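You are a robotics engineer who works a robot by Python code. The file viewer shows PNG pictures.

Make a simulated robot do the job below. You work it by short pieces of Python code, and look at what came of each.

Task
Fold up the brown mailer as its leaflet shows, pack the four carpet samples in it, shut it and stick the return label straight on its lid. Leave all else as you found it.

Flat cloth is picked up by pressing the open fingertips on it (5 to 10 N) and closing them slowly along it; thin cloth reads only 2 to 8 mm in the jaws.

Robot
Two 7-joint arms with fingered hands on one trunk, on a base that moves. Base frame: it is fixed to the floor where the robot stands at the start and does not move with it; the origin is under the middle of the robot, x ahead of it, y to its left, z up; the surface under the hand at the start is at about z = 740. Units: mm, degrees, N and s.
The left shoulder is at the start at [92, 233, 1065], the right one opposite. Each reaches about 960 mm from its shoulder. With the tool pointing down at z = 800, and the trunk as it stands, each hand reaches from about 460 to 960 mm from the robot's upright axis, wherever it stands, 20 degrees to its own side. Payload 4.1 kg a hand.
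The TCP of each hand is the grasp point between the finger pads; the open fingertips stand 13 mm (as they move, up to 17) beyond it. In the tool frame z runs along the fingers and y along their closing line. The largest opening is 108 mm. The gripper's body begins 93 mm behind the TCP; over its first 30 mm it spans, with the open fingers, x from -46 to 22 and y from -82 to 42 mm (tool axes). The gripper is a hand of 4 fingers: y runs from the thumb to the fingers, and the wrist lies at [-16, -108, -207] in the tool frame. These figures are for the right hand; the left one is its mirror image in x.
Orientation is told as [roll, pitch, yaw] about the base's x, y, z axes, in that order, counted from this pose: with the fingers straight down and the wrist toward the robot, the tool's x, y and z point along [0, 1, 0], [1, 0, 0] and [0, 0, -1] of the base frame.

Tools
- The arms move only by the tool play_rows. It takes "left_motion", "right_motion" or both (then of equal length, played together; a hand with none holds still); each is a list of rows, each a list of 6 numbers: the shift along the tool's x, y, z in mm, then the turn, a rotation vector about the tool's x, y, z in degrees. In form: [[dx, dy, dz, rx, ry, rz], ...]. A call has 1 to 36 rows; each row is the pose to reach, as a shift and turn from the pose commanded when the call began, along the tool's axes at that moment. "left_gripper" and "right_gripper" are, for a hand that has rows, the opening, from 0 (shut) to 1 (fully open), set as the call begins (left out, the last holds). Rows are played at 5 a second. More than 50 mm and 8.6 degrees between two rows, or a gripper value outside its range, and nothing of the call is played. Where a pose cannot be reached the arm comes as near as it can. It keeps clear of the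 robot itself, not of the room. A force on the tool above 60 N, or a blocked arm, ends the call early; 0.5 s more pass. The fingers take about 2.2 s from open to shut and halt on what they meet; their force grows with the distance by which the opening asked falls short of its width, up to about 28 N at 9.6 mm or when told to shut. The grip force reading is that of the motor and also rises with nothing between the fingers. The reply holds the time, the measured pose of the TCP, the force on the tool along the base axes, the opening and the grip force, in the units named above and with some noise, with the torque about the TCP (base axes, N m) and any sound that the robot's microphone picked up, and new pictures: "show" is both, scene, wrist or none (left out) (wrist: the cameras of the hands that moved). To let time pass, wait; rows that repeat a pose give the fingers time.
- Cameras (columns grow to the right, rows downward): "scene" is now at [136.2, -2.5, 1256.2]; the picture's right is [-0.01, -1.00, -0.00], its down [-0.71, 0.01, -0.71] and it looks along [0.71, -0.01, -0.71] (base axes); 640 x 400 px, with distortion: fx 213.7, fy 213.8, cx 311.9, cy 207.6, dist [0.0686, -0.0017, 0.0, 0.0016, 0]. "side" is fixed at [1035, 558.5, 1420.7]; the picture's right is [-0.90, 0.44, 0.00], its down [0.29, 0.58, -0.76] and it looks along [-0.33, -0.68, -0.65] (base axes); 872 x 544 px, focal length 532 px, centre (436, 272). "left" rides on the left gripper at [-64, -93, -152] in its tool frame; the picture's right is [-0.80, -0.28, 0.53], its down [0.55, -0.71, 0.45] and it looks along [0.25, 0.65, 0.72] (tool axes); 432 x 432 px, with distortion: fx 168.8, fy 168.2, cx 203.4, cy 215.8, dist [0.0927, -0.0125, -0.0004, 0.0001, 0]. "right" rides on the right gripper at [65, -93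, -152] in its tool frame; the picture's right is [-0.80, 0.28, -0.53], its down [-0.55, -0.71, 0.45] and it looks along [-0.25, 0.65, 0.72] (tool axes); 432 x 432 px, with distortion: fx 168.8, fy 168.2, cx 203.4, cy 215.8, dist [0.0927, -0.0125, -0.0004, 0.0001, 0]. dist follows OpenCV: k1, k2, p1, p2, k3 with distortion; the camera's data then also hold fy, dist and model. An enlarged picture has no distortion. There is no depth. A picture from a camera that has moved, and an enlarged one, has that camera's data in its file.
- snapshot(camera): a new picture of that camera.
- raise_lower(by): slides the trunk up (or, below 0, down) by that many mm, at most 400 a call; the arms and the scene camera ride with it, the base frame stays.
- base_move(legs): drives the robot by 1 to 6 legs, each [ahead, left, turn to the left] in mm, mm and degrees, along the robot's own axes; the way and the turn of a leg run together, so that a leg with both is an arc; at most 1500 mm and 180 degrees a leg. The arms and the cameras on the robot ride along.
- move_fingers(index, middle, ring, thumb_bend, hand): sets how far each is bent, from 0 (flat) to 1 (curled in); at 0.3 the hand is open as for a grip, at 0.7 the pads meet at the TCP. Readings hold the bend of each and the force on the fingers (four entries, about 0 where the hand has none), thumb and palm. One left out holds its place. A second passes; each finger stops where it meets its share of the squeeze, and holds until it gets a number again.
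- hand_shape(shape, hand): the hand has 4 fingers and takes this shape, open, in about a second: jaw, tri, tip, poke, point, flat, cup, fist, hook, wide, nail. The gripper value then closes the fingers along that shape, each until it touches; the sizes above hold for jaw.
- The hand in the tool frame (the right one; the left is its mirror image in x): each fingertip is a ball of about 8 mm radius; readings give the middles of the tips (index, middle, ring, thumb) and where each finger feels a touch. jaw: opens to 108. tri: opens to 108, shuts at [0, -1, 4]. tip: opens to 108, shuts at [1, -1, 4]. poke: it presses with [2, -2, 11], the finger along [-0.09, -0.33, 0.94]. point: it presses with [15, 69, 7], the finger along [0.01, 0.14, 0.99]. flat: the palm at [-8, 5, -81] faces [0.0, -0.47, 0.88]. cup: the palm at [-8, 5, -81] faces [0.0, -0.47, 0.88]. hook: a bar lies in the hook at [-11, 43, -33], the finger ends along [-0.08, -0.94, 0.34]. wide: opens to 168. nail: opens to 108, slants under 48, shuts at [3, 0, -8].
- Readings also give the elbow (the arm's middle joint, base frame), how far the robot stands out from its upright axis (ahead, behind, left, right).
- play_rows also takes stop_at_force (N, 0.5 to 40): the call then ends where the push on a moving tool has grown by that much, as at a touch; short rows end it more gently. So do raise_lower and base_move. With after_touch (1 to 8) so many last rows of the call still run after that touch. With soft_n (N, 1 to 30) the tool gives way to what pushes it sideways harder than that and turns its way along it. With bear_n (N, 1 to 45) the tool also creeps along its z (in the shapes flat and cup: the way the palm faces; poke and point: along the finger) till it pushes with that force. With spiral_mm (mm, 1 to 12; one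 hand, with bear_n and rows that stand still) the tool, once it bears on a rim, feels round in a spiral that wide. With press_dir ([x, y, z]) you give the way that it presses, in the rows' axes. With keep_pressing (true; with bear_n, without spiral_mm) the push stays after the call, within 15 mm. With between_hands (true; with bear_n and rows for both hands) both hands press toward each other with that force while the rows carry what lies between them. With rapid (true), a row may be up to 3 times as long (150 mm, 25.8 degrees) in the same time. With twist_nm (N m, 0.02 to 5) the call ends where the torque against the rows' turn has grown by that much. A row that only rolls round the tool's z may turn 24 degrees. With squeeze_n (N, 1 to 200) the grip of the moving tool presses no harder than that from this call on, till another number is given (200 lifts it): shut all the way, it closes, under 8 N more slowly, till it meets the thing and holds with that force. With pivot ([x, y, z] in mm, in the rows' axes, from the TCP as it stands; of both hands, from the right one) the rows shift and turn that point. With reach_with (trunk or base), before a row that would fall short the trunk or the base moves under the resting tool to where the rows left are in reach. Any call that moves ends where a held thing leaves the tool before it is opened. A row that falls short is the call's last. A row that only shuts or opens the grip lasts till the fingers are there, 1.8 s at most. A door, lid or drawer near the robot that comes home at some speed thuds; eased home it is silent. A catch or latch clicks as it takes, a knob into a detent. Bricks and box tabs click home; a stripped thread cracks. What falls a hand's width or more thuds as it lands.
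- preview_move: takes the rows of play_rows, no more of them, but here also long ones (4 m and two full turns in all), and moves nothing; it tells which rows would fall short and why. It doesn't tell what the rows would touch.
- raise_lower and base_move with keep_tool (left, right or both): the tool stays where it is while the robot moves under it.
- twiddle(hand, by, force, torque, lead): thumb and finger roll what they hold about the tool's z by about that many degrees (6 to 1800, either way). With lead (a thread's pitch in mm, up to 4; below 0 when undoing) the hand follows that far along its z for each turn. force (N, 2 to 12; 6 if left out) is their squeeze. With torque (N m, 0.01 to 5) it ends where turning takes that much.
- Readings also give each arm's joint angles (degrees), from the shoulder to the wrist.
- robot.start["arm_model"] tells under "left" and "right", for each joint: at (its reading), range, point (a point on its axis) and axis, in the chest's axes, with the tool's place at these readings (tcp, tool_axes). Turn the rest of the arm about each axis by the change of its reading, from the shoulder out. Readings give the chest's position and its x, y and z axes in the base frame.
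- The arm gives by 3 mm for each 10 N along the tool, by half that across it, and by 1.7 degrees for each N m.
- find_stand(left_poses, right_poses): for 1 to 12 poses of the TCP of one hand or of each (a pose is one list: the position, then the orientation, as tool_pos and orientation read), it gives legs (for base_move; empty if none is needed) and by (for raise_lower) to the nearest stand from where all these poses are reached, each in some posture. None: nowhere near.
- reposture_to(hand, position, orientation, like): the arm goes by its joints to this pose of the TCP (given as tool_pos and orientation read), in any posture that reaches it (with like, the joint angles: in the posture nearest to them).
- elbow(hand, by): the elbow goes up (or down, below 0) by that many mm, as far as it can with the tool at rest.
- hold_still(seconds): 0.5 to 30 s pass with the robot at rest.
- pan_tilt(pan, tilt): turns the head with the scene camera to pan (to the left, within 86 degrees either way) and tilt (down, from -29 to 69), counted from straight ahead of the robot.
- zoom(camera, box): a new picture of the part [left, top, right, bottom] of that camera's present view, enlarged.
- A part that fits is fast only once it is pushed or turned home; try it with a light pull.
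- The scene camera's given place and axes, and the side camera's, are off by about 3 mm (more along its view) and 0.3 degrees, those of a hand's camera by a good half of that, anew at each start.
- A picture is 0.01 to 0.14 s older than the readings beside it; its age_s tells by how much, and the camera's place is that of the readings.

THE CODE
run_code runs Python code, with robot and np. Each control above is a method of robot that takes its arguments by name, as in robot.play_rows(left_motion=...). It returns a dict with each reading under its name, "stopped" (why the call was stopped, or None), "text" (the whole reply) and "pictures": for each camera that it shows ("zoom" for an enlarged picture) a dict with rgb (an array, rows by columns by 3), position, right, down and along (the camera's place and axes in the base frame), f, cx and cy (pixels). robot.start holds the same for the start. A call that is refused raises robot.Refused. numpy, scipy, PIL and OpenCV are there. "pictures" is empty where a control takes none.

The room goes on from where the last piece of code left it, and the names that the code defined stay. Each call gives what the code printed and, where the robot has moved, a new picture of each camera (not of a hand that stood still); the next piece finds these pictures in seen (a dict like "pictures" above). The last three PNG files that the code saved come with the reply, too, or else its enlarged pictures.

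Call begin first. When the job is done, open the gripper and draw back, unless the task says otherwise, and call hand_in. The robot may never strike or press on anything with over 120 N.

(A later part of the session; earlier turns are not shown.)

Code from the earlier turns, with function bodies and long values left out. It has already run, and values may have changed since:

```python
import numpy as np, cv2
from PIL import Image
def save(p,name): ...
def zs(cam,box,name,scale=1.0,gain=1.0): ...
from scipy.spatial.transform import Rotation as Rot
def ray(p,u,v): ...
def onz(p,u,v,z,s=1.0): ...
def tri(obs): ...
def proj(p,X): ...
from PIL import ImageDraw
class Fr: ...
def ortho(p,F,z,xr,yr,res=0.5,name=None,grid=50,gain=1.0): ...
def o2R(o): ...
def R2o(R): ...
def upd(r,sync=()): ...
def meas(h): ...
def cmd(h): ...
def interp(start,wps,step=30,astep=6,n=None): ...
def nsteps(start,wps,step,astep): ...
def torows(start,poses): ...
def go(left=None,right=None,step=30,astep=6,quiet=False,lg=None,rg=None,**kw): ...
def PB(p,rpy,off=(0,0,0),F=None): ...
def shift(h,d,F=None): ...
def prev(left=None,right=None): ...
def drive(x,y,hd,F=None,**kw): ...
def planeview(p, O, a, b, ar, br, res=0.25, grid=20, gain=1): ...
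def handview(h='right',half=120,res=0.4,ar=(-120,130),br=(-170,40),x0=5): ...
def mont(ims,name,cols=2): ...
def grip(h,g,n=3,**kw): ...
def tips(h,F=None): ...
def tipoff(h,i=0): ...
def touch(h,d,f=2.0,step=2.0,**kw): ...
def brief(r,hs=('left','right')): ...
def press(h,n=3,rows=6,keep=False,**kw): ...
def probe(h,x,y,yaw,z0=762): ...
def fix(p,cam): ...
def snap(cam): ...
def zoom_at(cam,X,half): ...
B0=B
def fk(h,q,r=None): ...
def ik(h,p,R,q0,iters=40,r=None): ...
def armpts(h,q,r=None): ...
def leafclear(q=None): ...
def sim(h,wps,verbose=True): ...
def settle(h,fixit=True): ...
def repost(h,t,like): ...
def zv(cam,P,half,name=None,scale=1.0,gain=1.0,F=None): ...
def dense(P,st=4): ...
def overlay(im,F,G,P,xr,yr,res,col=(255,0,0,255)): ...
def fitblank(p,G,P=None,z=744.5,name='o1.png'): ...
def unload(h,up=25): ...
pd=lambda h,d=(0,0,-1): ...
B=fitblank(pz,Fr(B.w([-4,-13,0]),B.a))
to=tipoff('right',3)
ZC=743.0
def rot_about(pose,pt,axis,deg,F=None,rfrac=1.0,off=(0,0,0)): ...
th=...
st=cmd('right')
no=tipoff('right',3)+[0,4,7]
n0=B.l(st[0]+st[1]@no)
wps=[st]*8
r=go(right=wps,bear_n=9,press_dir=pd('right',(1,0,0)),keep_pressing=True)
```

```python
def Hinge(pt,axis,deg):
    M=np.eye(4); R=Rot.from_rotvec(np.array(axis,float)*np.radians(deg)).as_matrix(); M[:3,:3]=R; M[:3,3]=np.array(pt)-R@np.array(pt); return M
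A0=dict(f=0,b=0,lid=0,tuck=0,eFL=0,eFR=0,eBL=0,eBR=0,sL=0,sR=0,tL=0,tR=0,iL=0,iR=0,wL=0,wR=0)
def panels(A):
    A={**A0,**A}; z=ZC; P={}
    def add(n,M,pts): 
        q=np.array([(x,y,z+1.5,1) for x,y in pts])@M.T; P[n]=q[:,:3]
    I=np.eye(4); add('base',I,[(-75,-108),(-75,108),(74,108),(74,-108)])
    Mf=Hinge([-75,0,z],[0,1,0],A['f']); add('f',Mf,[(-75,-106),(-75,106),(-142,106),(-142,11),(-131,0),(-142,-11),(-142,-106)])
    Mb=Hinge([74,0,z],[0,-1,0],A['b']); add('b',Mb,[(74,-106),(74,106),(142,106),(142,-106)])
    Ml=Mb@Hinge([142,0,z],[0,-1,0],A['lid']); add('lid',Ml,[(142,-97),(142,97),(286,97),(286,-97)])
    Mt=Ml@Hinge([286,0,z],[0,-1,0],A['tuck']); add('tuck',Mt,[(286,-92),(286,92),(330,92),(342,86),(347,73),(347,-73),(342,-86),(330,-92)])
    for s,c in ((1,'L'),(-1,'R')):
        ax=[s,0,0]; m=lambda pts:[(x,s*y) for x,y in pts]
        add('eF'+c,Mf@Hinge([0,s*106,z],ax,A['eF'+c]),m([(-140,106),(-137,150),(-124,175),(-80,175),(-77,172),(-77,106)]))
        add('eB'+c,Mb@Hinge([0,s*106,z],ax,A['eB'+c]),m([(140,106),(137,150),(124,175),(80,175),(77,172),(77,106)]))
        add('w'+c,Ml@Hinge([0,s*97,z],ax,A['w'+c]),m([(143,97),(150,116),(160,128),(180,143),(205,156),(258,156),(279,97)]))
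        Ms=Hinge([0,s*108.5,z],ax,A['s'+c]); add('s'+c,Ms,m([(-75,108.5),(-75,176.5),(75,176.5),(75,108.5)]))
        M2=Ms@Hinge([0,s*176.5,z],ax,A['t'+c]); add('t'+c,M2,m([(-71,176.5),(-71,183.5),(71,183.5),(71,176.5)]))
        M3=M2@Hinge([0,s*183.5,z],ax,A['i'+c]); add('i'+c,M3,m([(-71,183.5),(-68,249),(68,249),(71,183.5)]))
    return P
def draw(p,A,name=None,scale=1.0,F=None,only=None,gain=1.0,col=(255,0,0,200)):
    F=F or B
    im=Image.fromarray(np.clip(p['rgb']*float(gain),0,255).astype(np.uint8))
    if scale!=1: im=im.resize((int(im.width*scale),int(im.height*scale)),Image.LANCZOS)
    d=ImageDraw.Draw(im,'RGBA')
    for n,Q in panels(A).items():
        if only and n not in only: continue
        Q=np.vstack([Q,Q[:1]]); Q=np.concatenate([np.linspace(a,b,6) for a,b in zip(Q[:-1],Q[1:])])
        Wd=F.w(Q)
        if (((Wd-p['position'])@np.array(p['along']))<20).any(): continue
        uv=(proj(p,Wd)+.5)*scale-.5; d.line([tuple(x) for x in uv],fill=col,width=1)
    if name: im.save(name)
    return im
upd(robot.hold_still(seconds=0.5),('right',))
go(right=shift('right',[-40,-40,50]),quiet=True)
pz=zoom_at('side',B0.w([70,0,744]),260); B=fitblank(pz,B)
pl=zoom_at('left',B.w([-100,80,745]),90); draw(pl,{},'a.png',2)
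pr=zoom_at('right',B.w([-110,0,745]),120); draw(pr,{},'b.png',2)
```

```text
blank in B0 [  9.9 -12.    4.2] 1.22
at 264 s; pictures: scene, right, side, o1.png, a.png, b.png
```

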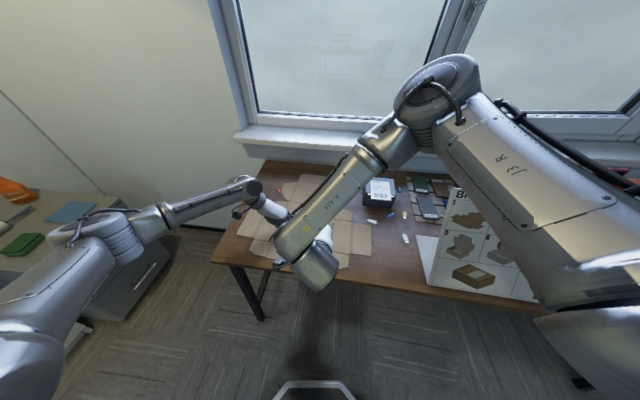

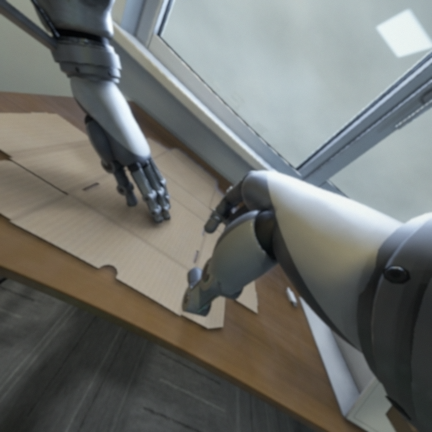

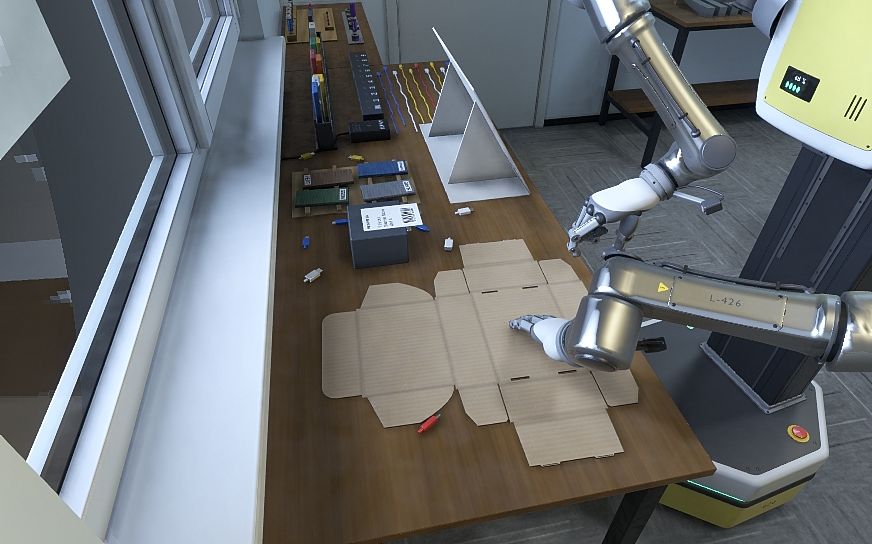

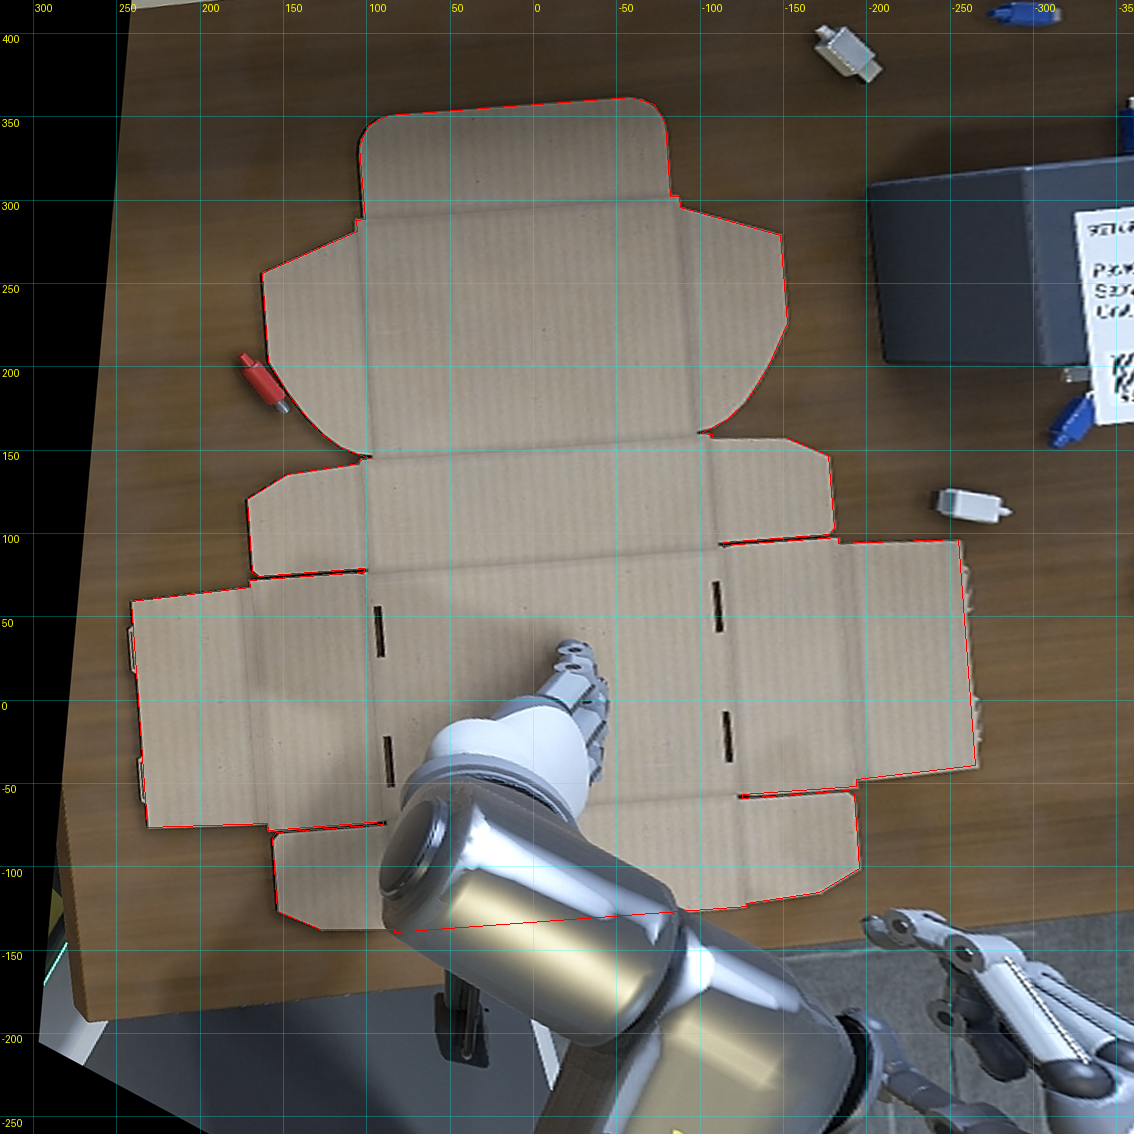

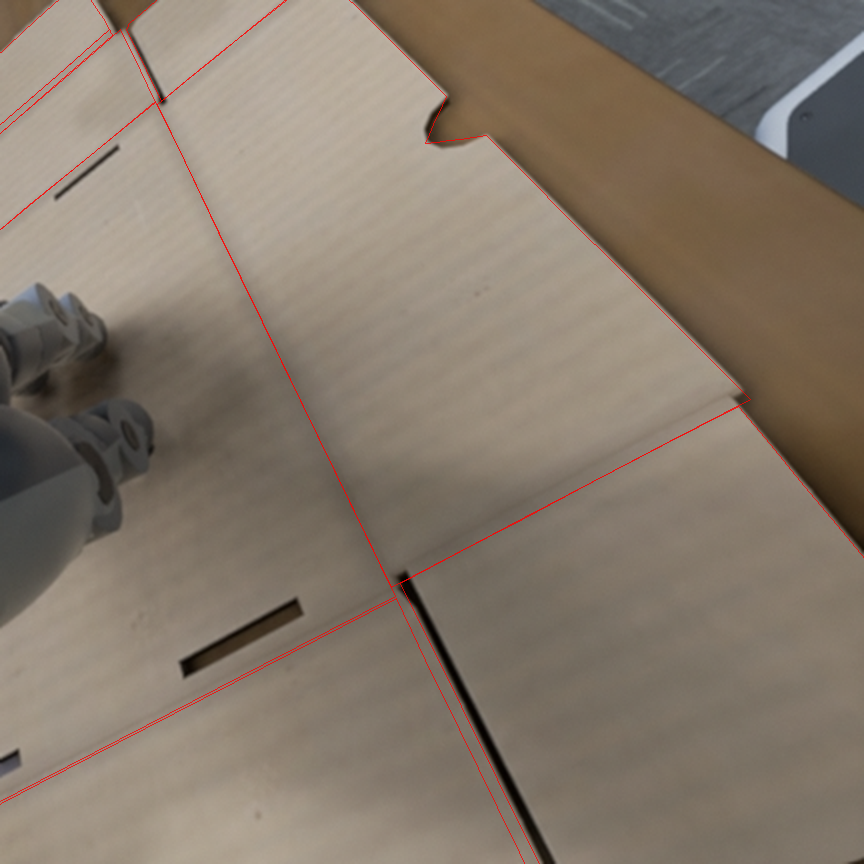

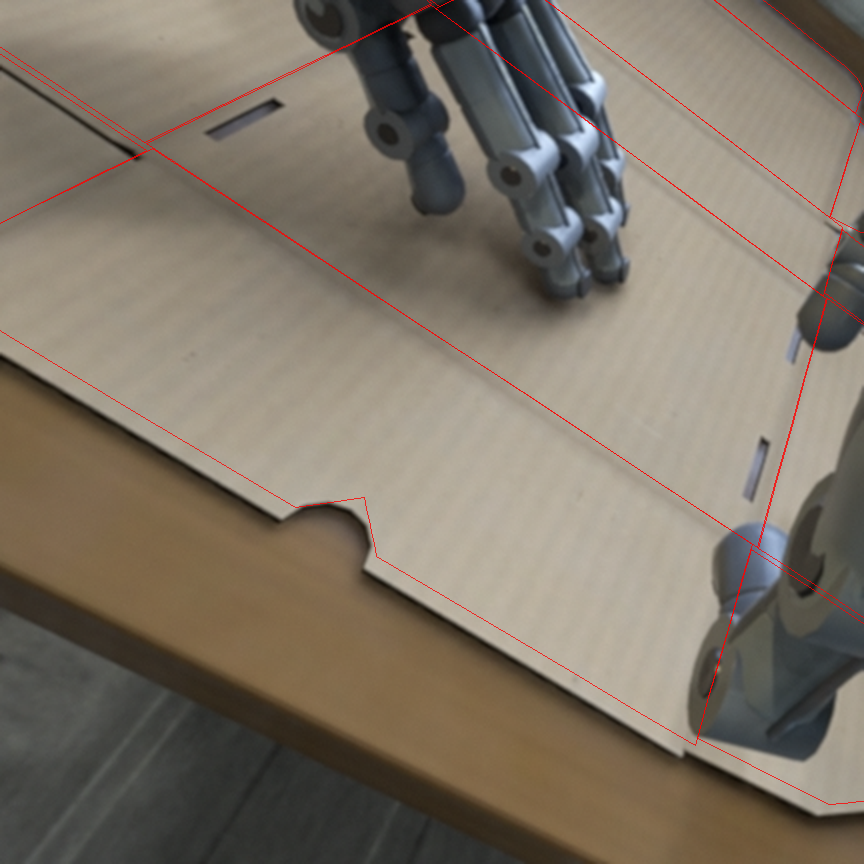

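```python
unload('left',60)
upd(robot.hand_shape(shape='poke',hand='left')); upd(robot.hand_shape(shape='poke',hand='right')); upd(robot.hold_still(seconds=1.5),('left','right'))
ol,orr=tipoff('left'),tipoff('right'); print(ol,orr)
tl=PB([84,188,775],[0,-10,-20],ol); tr=PB([84,-188,775],[0,-10,0],orr)
wl=[PB([60,170,830],[0,-10,-20],ol),tl]; wr=[PB([40,-170,850],[0,-10,0],orr),tr]
sim('left',wl);sim('right',wr)
go(left=wl,right=wr); settle('left'); settle('right'); print(tips('left')[0],tips('right')[0],leafclear())
zv('side',[84,-188,760],80,'a.png')
```

```text
[-3.5  0.8  4.1] [2.6 1.2 3.9]
sim left q [ 45  43 -54  84  48 -39  19] err 0.1 0.0 leaf 999
sim right q [  94   37 -122   91 -143   51  -58] err 0.0 0.0 leaf 175
left B [ 83.4 194.1 778.3] rpyB [ -0.1 -10.1 -20.2] F [ 0.2 -0.4  0.1] w 0.1 ff [0.0, 0.0, 0.0, 0.1, 0.0, 0.0] q [ 45  44 -54  85  48 -38  19]
right B [  80.1 -189.3  776.3] rpyB [  0.5 -10.2   0.1] F [ 0.   0.5 -0.4] w 0.0 ff [0.0, 0.0, 0.0, 0.0, 0.0, 0.0] q [  94   37 -122   92 -143   52  -57]
[ 84.8 186.6 775.8] [  83.6 -187.2  778.2] 179
at 278 s; pictures: scene, right, left, side, a.png
```

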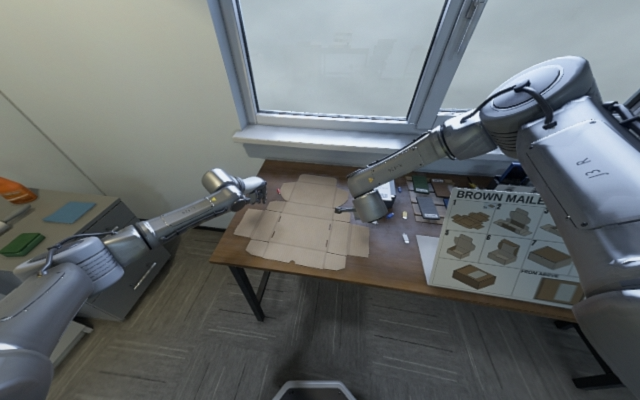

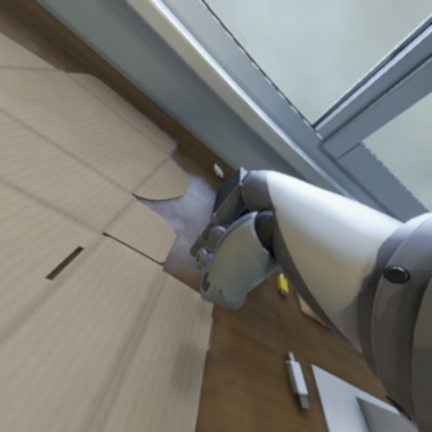

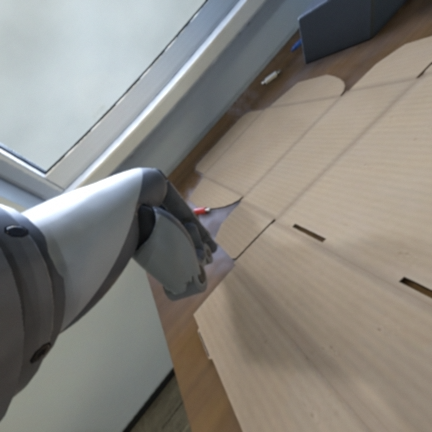

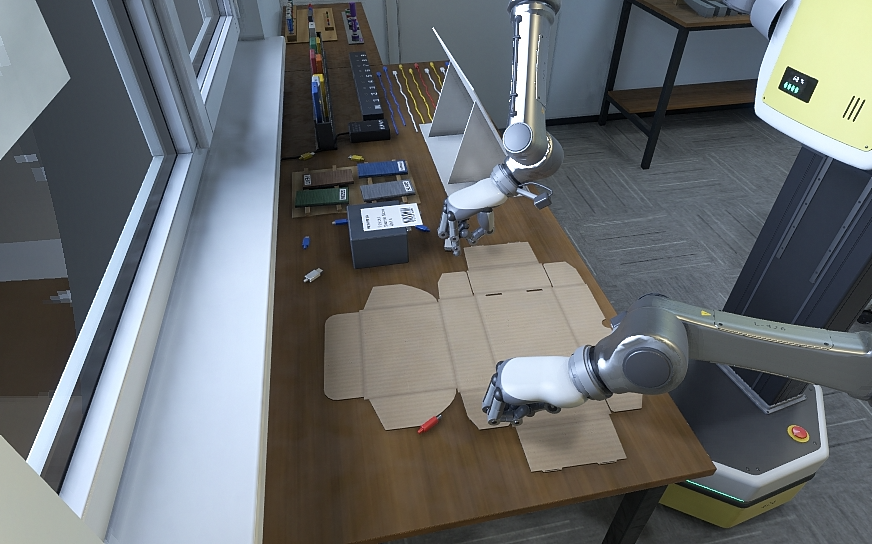

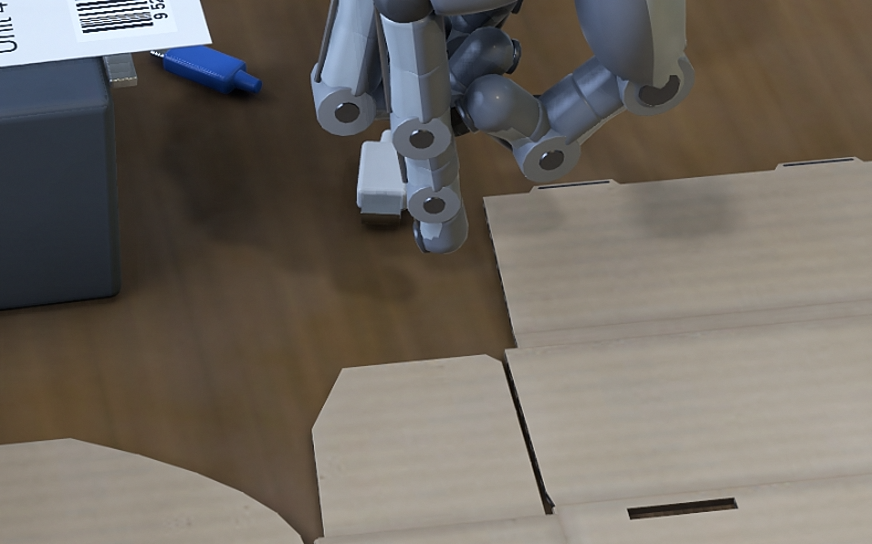

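```python
pz=zoom_at('side',B0.w([70,0,744]),260); B=fitblank(pz,B)
go(left=PB([83,186,756],[0,-10,-20],ol),right=PB([83,-187,756],[0,-10,0],orr),quiet=True)
for h in ('left','right'):
    r=press(h,1.5,12,press_dir=pd(h)); print(tips(h)[0],r[h+'_finger forces'][0])
r=go(left=shift('left',[-6,-30,0]),right=shift('right',[-6,-30,0]),step=4); print(tips('left')[0],tips('right')[0])
pz=zoom_at('side',B0.w([70,0,744]),260); B=fitblank(pz,Fr(B.w([-2,-25,0]),B.a))
```

```text
blank in B0 [ 5.2 -3.6  3.3] 2.02
[ 85.8 184.  752.1] 0.0
[  83.4 -187.2  751.4] 0.1
left B [ 78.5 156.8 755.7] rpyB [  0.2  -9.8 -19.7] F [ 0.6  0.2 -0.6] w 0.1 ff [0.0, 0.1, 0.0, 0.1, 0.0, 0.0] q [ 43  40 -54  85  42 -38  21]
right B [  74.4 -220.   754.1] rpyB [-0.2 -9.6 -0. ] F [-0.  -0.3  0.1] w 0.0 ff [0.0, 0.1, 0.1, 0.0, 0.0, 0.1] q [  92   38 -123   94 -146   54  -54]
[ 79.4 154.3 752. ] [  76.4 -218.   751.2]
blank in B0 [ 4.8 -9.   3.4] 2.01
at 286 s; pictures: scene, right, left, side, o1.png
```

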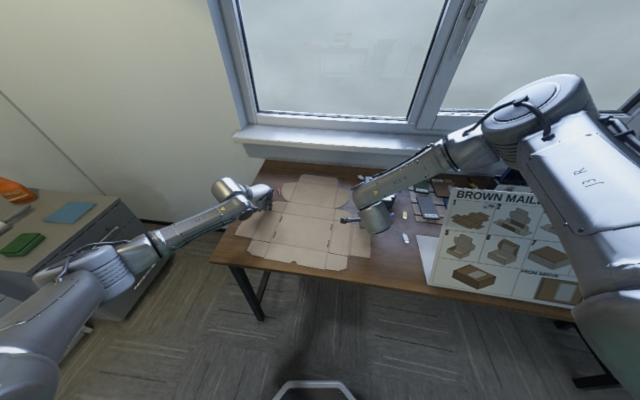

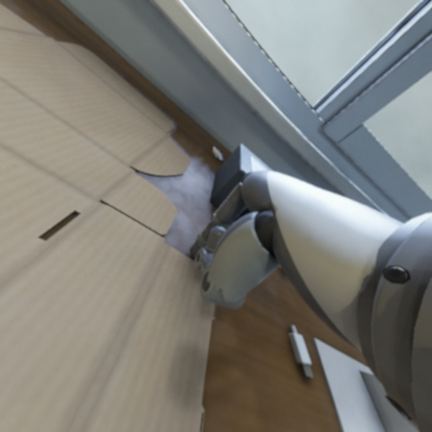

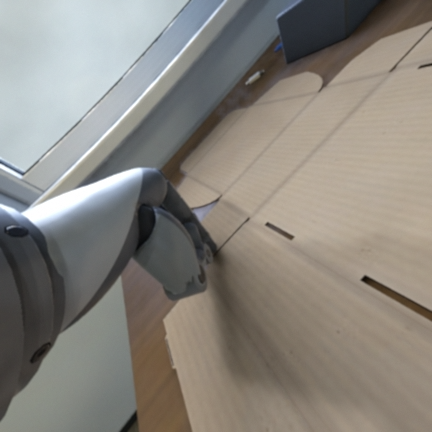

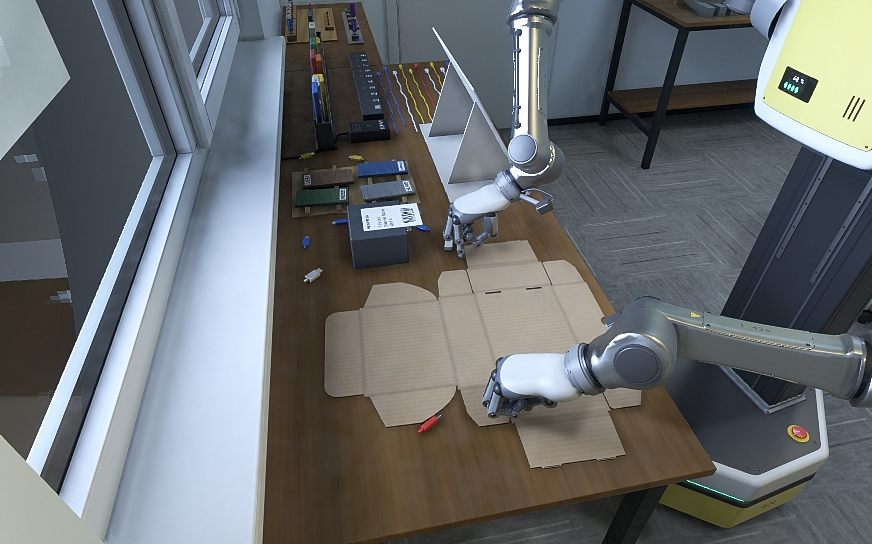

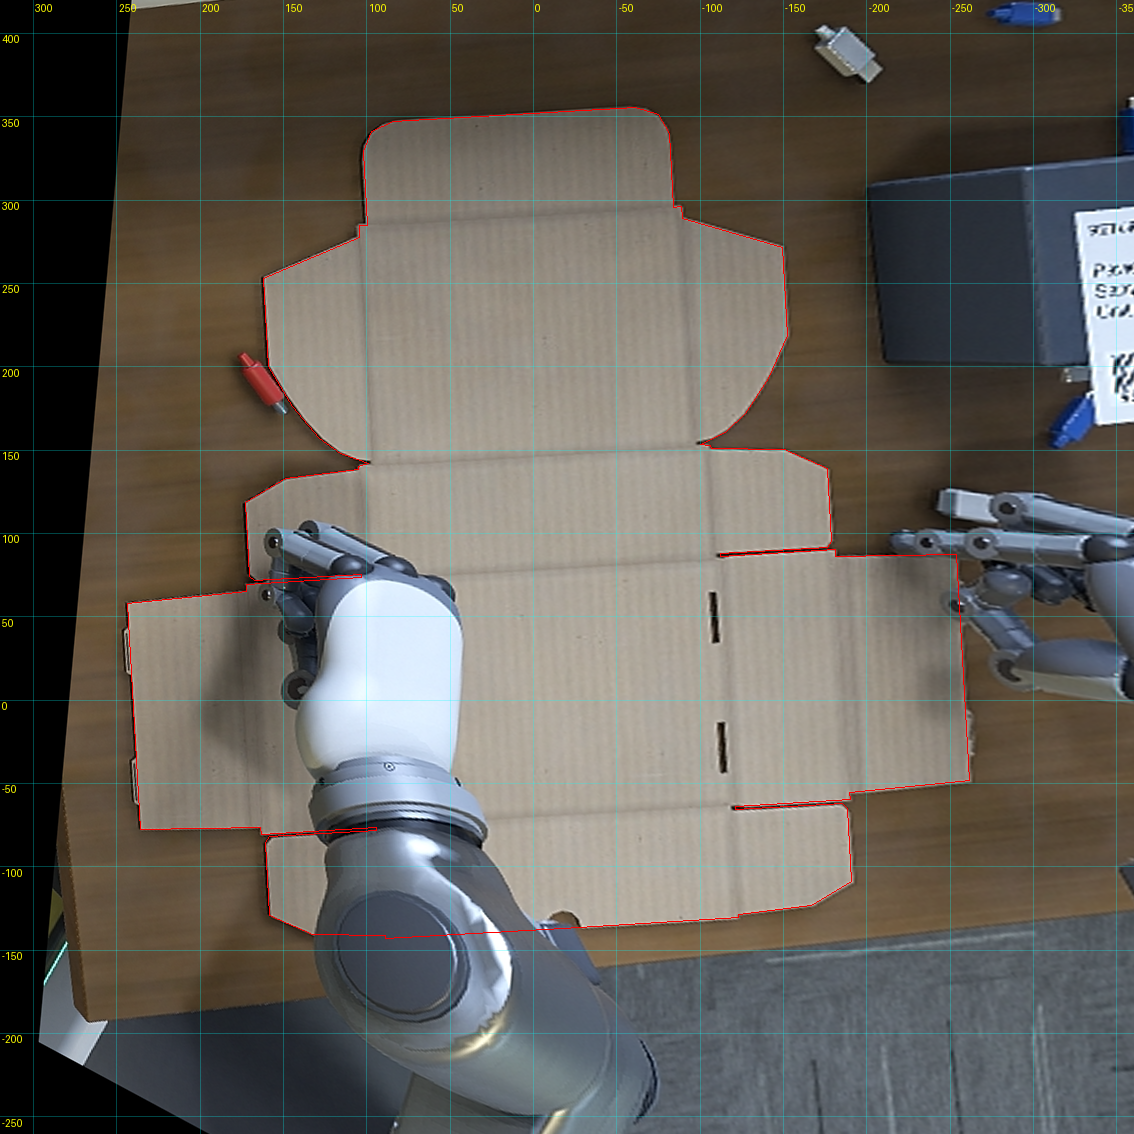

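```python
go(left=shift('left',[0,0,10]),right=shift('right',[0,0,8]),quiet=True)
go(left=[PB([86,188,762],[0,-10,-20],ol),PB([86,188,753],[0,-10,-20],ol)],right=[PB([84,-190,760],[0,-10,0],orr),PB([84,-190,753],[0,-10,0],orr)],quiet=True)
for h in ('left','right'):
    r=press(h,3,14,press_dir=pd(h)); print(tips(h)[0],r[h+'_finger forces'][0])
r=go(left=shift('left',[-7,-32,0]),right=shift('right',[-4,-28,0]),step=3,bear_n=2.5); print(tips('left')[0],tips('right')[0])
pz=zoom_at('side',B0.w([70,0,744]),260); B=fitblank(pz,Fr(B.w([-2,-20,0]),B.a))
```

```text
[ 87.2 186.6 747. ] 3.5
[  81.3 -189.9  747.7] 3.1
left B [ 80.5 158.3 752.4] rpyB [  0.  -10.1 -20.1] F [1.3 2.6 3.8] w 0.1 ff [3.3, 0.0, 0.1, 0.0, 0.1, 0.0] q [ 42  40 -54  84  42 -38  21]
right B [  78.1 -220.3  750.2] rpyB [  0.  -10.2  -0.1] F [-0.6  1.1  1.7] w 0.0 ff [1.9, 0.1, 0.1, 0.0, 0.0, 0.1] q [  91   38 -123   94 -148   54  -54]
[ 82.5 155.6 748.7] [  82.5 -218.9  746.5]
blank in B0 [  3.9 -32.3   3.5] 2.5
at 297 s; pictures: scene, right, left, side, o1.png
```

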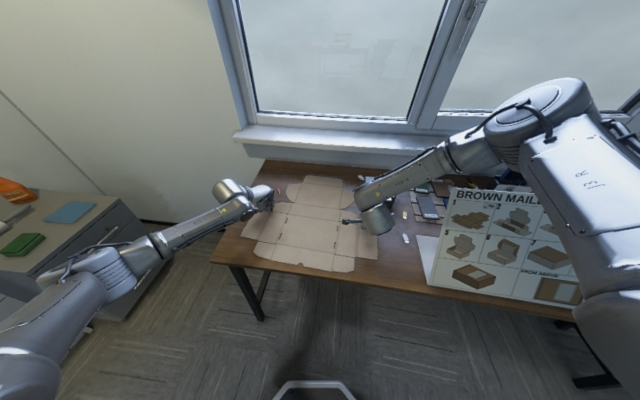

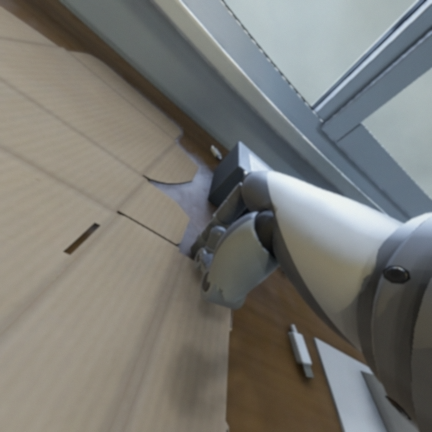

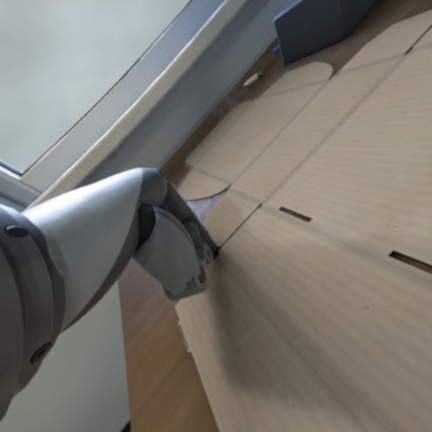

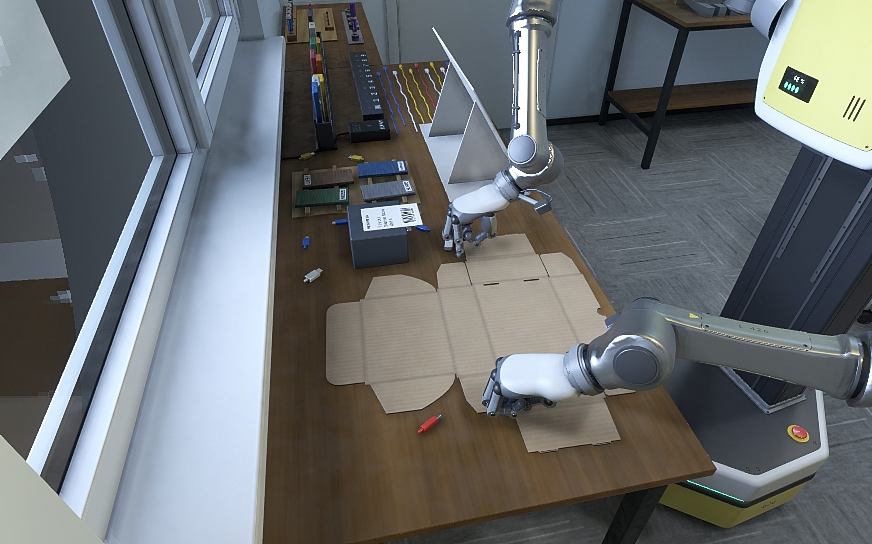

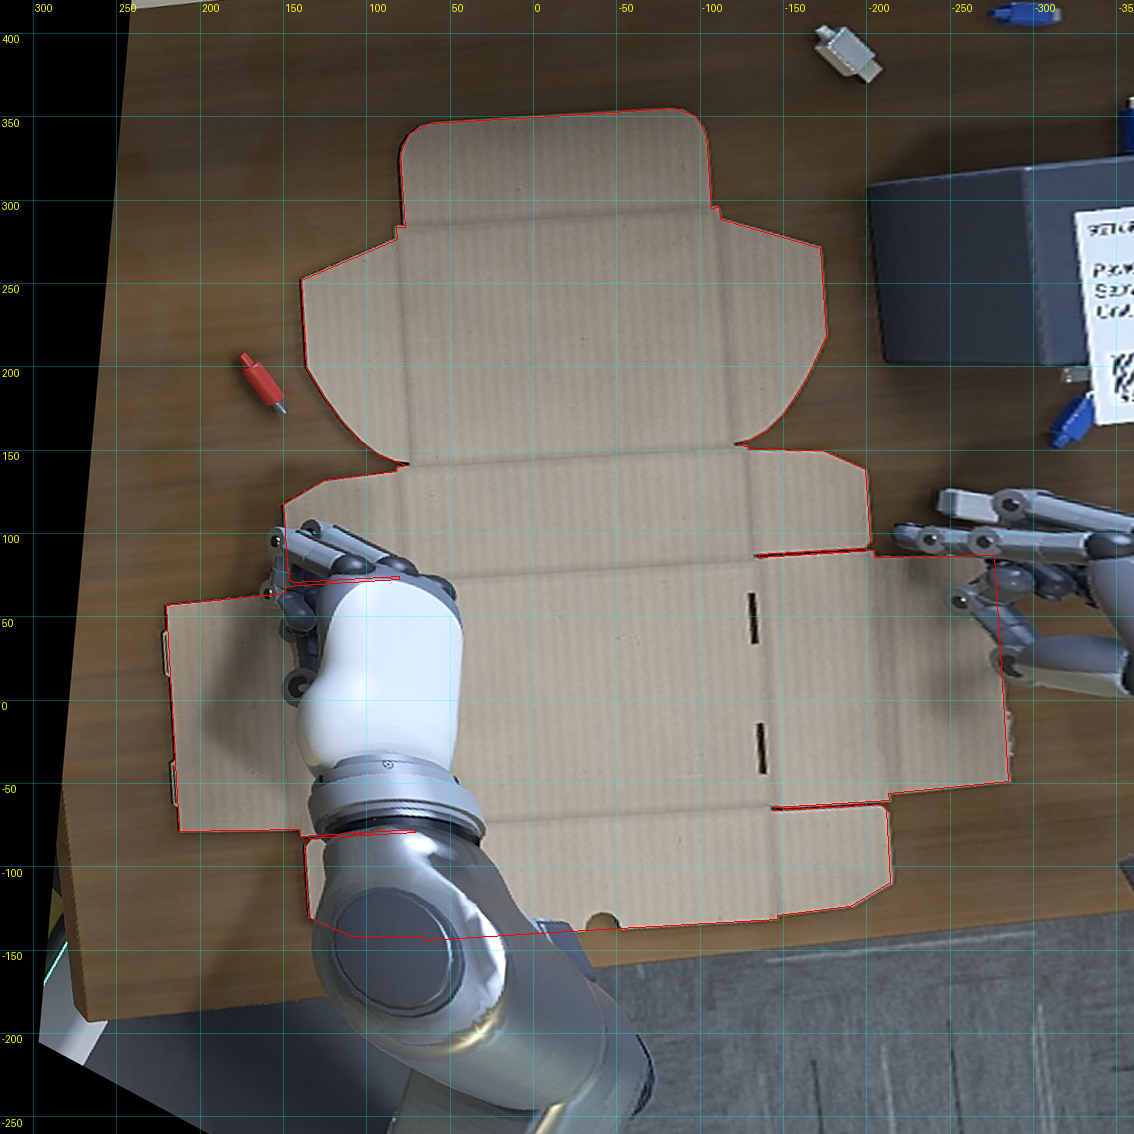

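```python
r=go(left=shift('left',[-83,-2,0]),right=shift('right',[-76,4,0]),step=4,bear_n=2.5); print(tips('left')[0],tips('right')[0])
go(left=shift('left',[4,3,40]),right=shift('right',[4,-3,40]),quiet=True)
go(left=PB([0,230,880],[0,-10,-40],ol),right=PB([-120,-260,880],[0,-10,0],orr),quiet=True)
pz=zoom_at('side',B0.w([30,0,744]),260); B=fitblank(pz,Fr(B.w([-70,0,0]),B.a))
```

```text
left B [ -1.5 179.7 750.9] rpyB [  0.  -10.1 -20.2] F [-0.2 -0.3  0.9] w 0.1 ff [1.0, 0.0, 0.0, 0.1, 0.1, 0.0] q [ 32  46 -50 101  33 -42  28]
right B [   3.3 -193.9  749.7] rpyB [ -0.1 -10.2  -0.2] F [ 1.1 -0.5  1.7] w 0.0 ff [2.3, 0.0, 0.0, 0.0, 0.0, 0.0] q [  90   38 -121  107 -152   66  -47]
[ -1.8 177.7 748. ] [   6.4 -191.3  746.2]
blank in B0 [-69.1 -42.8   4.4] 1.47
at 304 s; pictures: scene, right, left, side, o1.png
```

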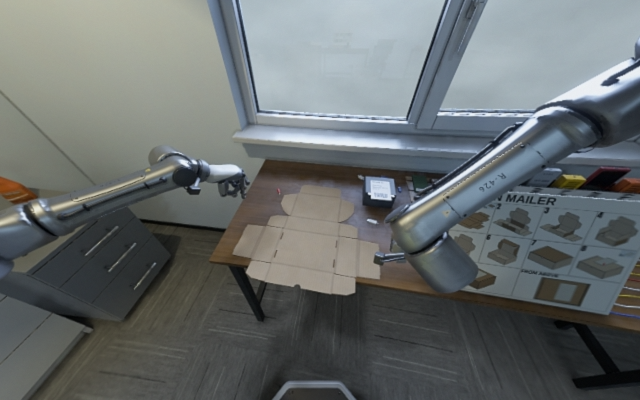

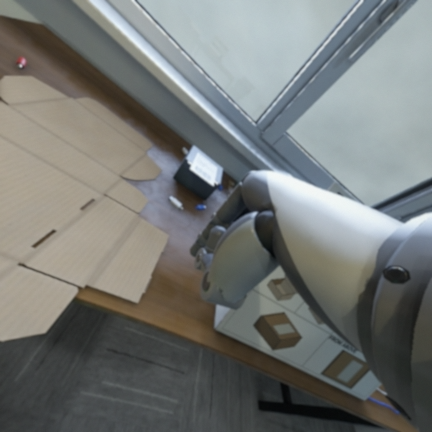

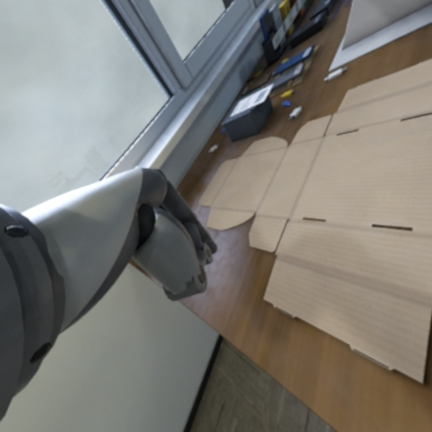

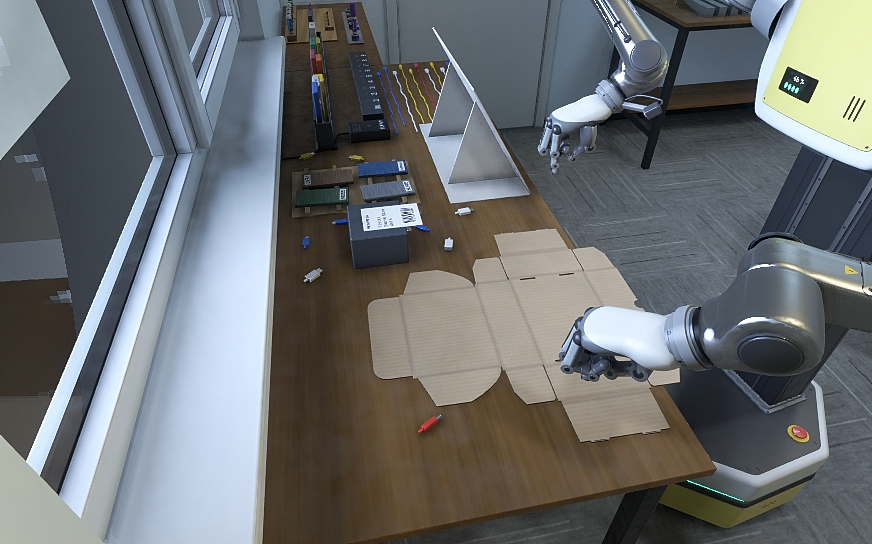

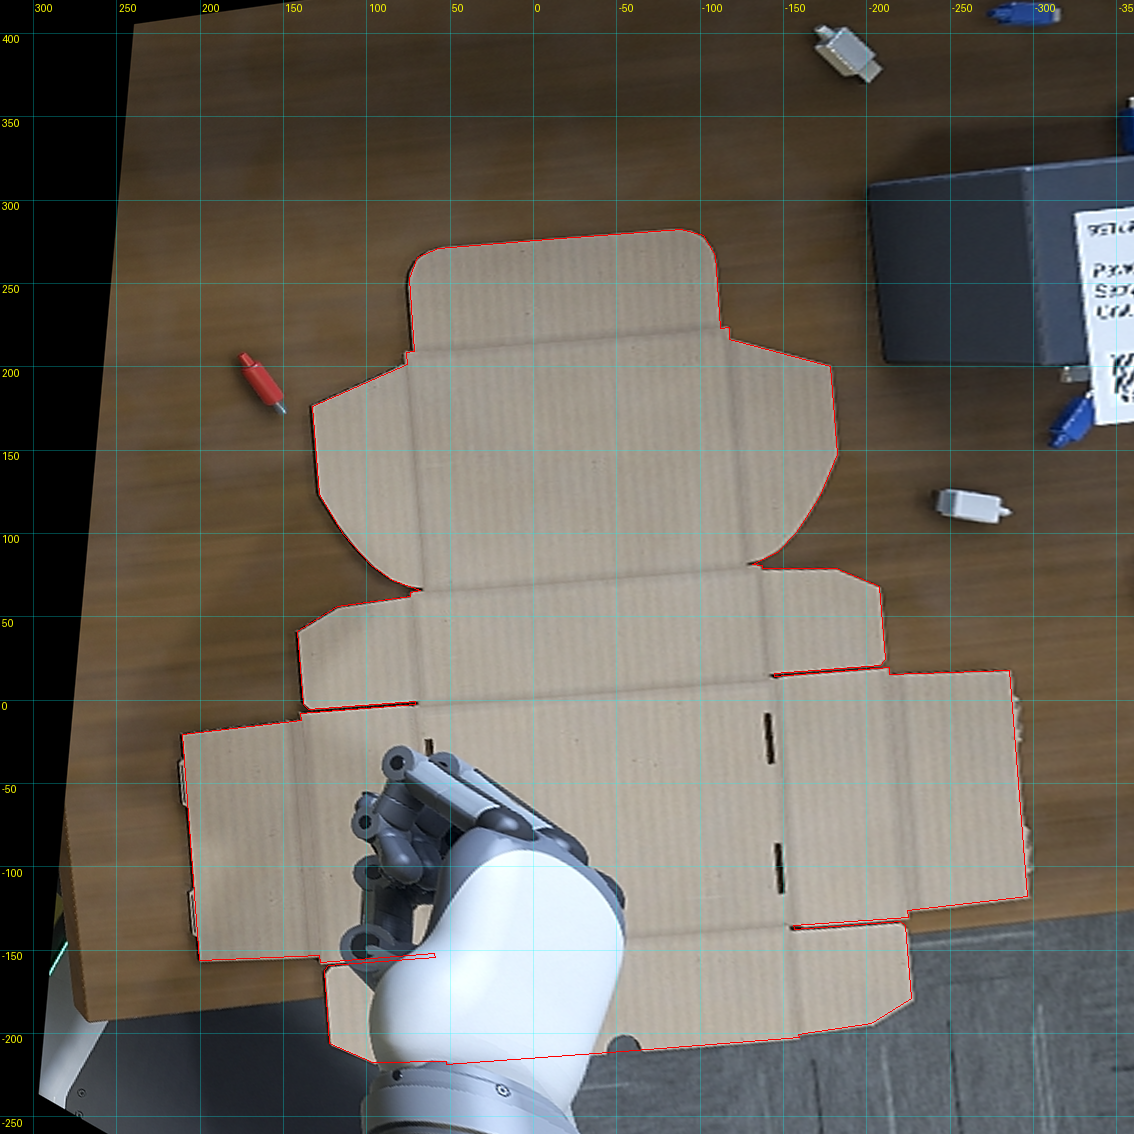

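```python
upd(robot.hand_shape(shape='jaw',hand='left')); upd(robot.hand_shape(shape='nail',hand='right')); grip('right',0.42,8); to=tipoff('right',3); print(to)
wl=[PB([5,50,800],[0,-2.5,-80])]
wr=[PB([-175,-65,800],[0,-25,10],to),PB([-165,-65,731],[0,-25,10],to),PB([-133,-65,731],[0,-25,10],to)]
sim('left',wl); sim('right',wr); print(prev(right=wr))
```

```text
[ -1.1 -30.2  -8.2]
sim left q [ 53  46 -62 105  88 -54 -33] err 0.0 0.0 leaf 999
sim right q [  90    2 -127  115 -154  102  -24] err 0.5 0.1 leaf 242
every row is in reach
right fingertips at the last pose, as now bent (base frame): [[439.0, 29.0, 757.0], [389.0, 25.0, 781.0], [380.0, 9.0, 788.0], [384.0, 34.0, 732.0]]
at 309 s; pictures: scene, right, left, side
```

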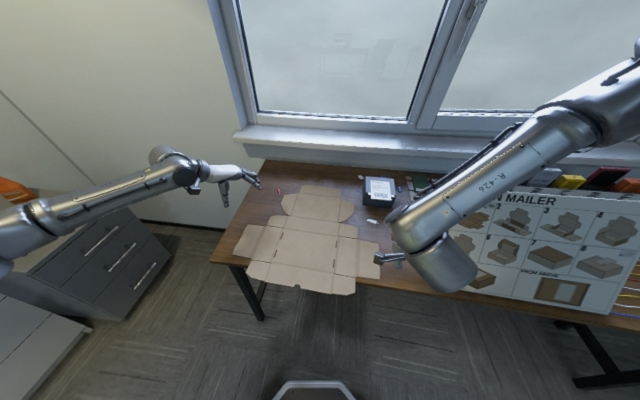

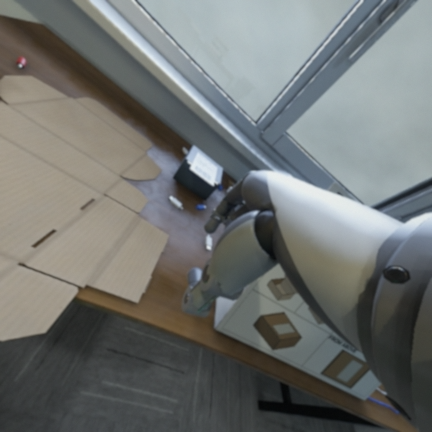

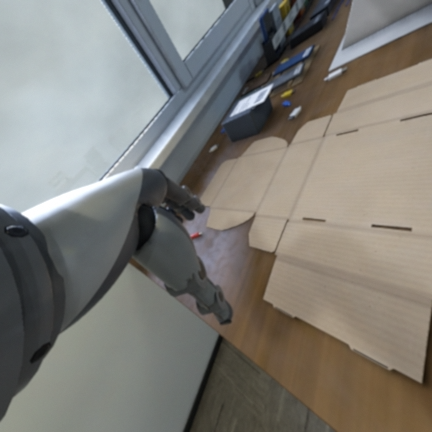

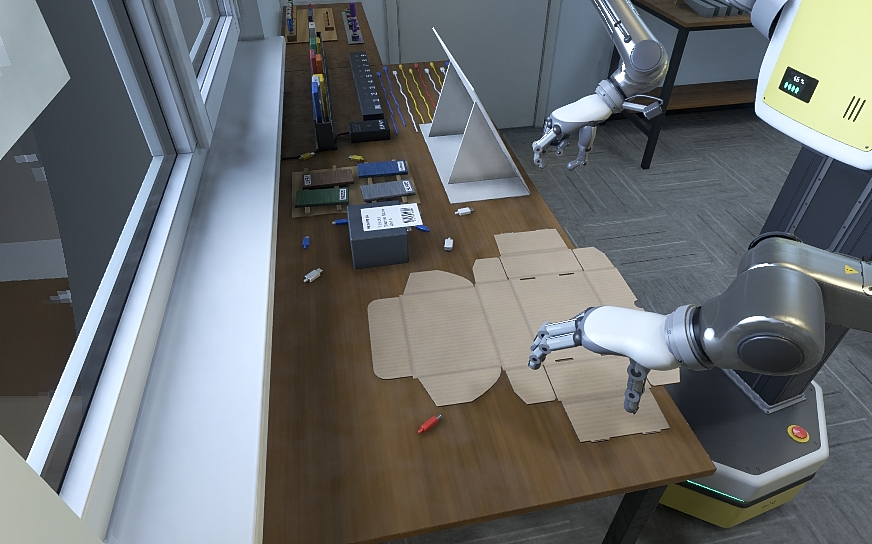

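```python
go(left=wl,quiet=True); settle('left'); go(left=PB([5,50,758],[0,-2.5,-80]),quiet=True)
r=press('left',12,12,keep=True,press_dir=pd('left')); brief(r,['left']); print(tips('left'))
go(right=wr[0],quiet=True); settle('right'); go(right=wr[1],step=15,quiet=True); r=go(right=wr[2],step=6); print(tips('right')[[0,3]])
zv('left',[-130,-60,750],70,'b.png',1.6)
```

```text
left B [  3.6  47.7 753.1] rpyB [ -0.1  -2.  -79.8] F [-3.  -1.1 11.6] w 103.2 ff [0.0, 2.4, 0.0, 0.0, 10.2, 0.0] q [ 51  44 -65 101  85 -51 -35]
[[  5.8 -13.7 751. ]
 [ 24.1 -12.1 751.8]
 [ 41.6  -8.1 755.1]
 [  0.7 111.7 749.7]]
right B [-102.2  -56.8  735. ] rpyB [  0.1 -25.   10.1] F [ 0.3  0.1 -0.5] w 45.2 ff [0.1, 0.0, 0.1, 0.0, 0.0, 0.0] q [  90    1 -127  114 -154  102  -23]
[[ -78.5  -52.6  754.8]
 [-132.3  -63.3  729.7]]
at 325 s; pictures: scene, right, left, side, b.png
```

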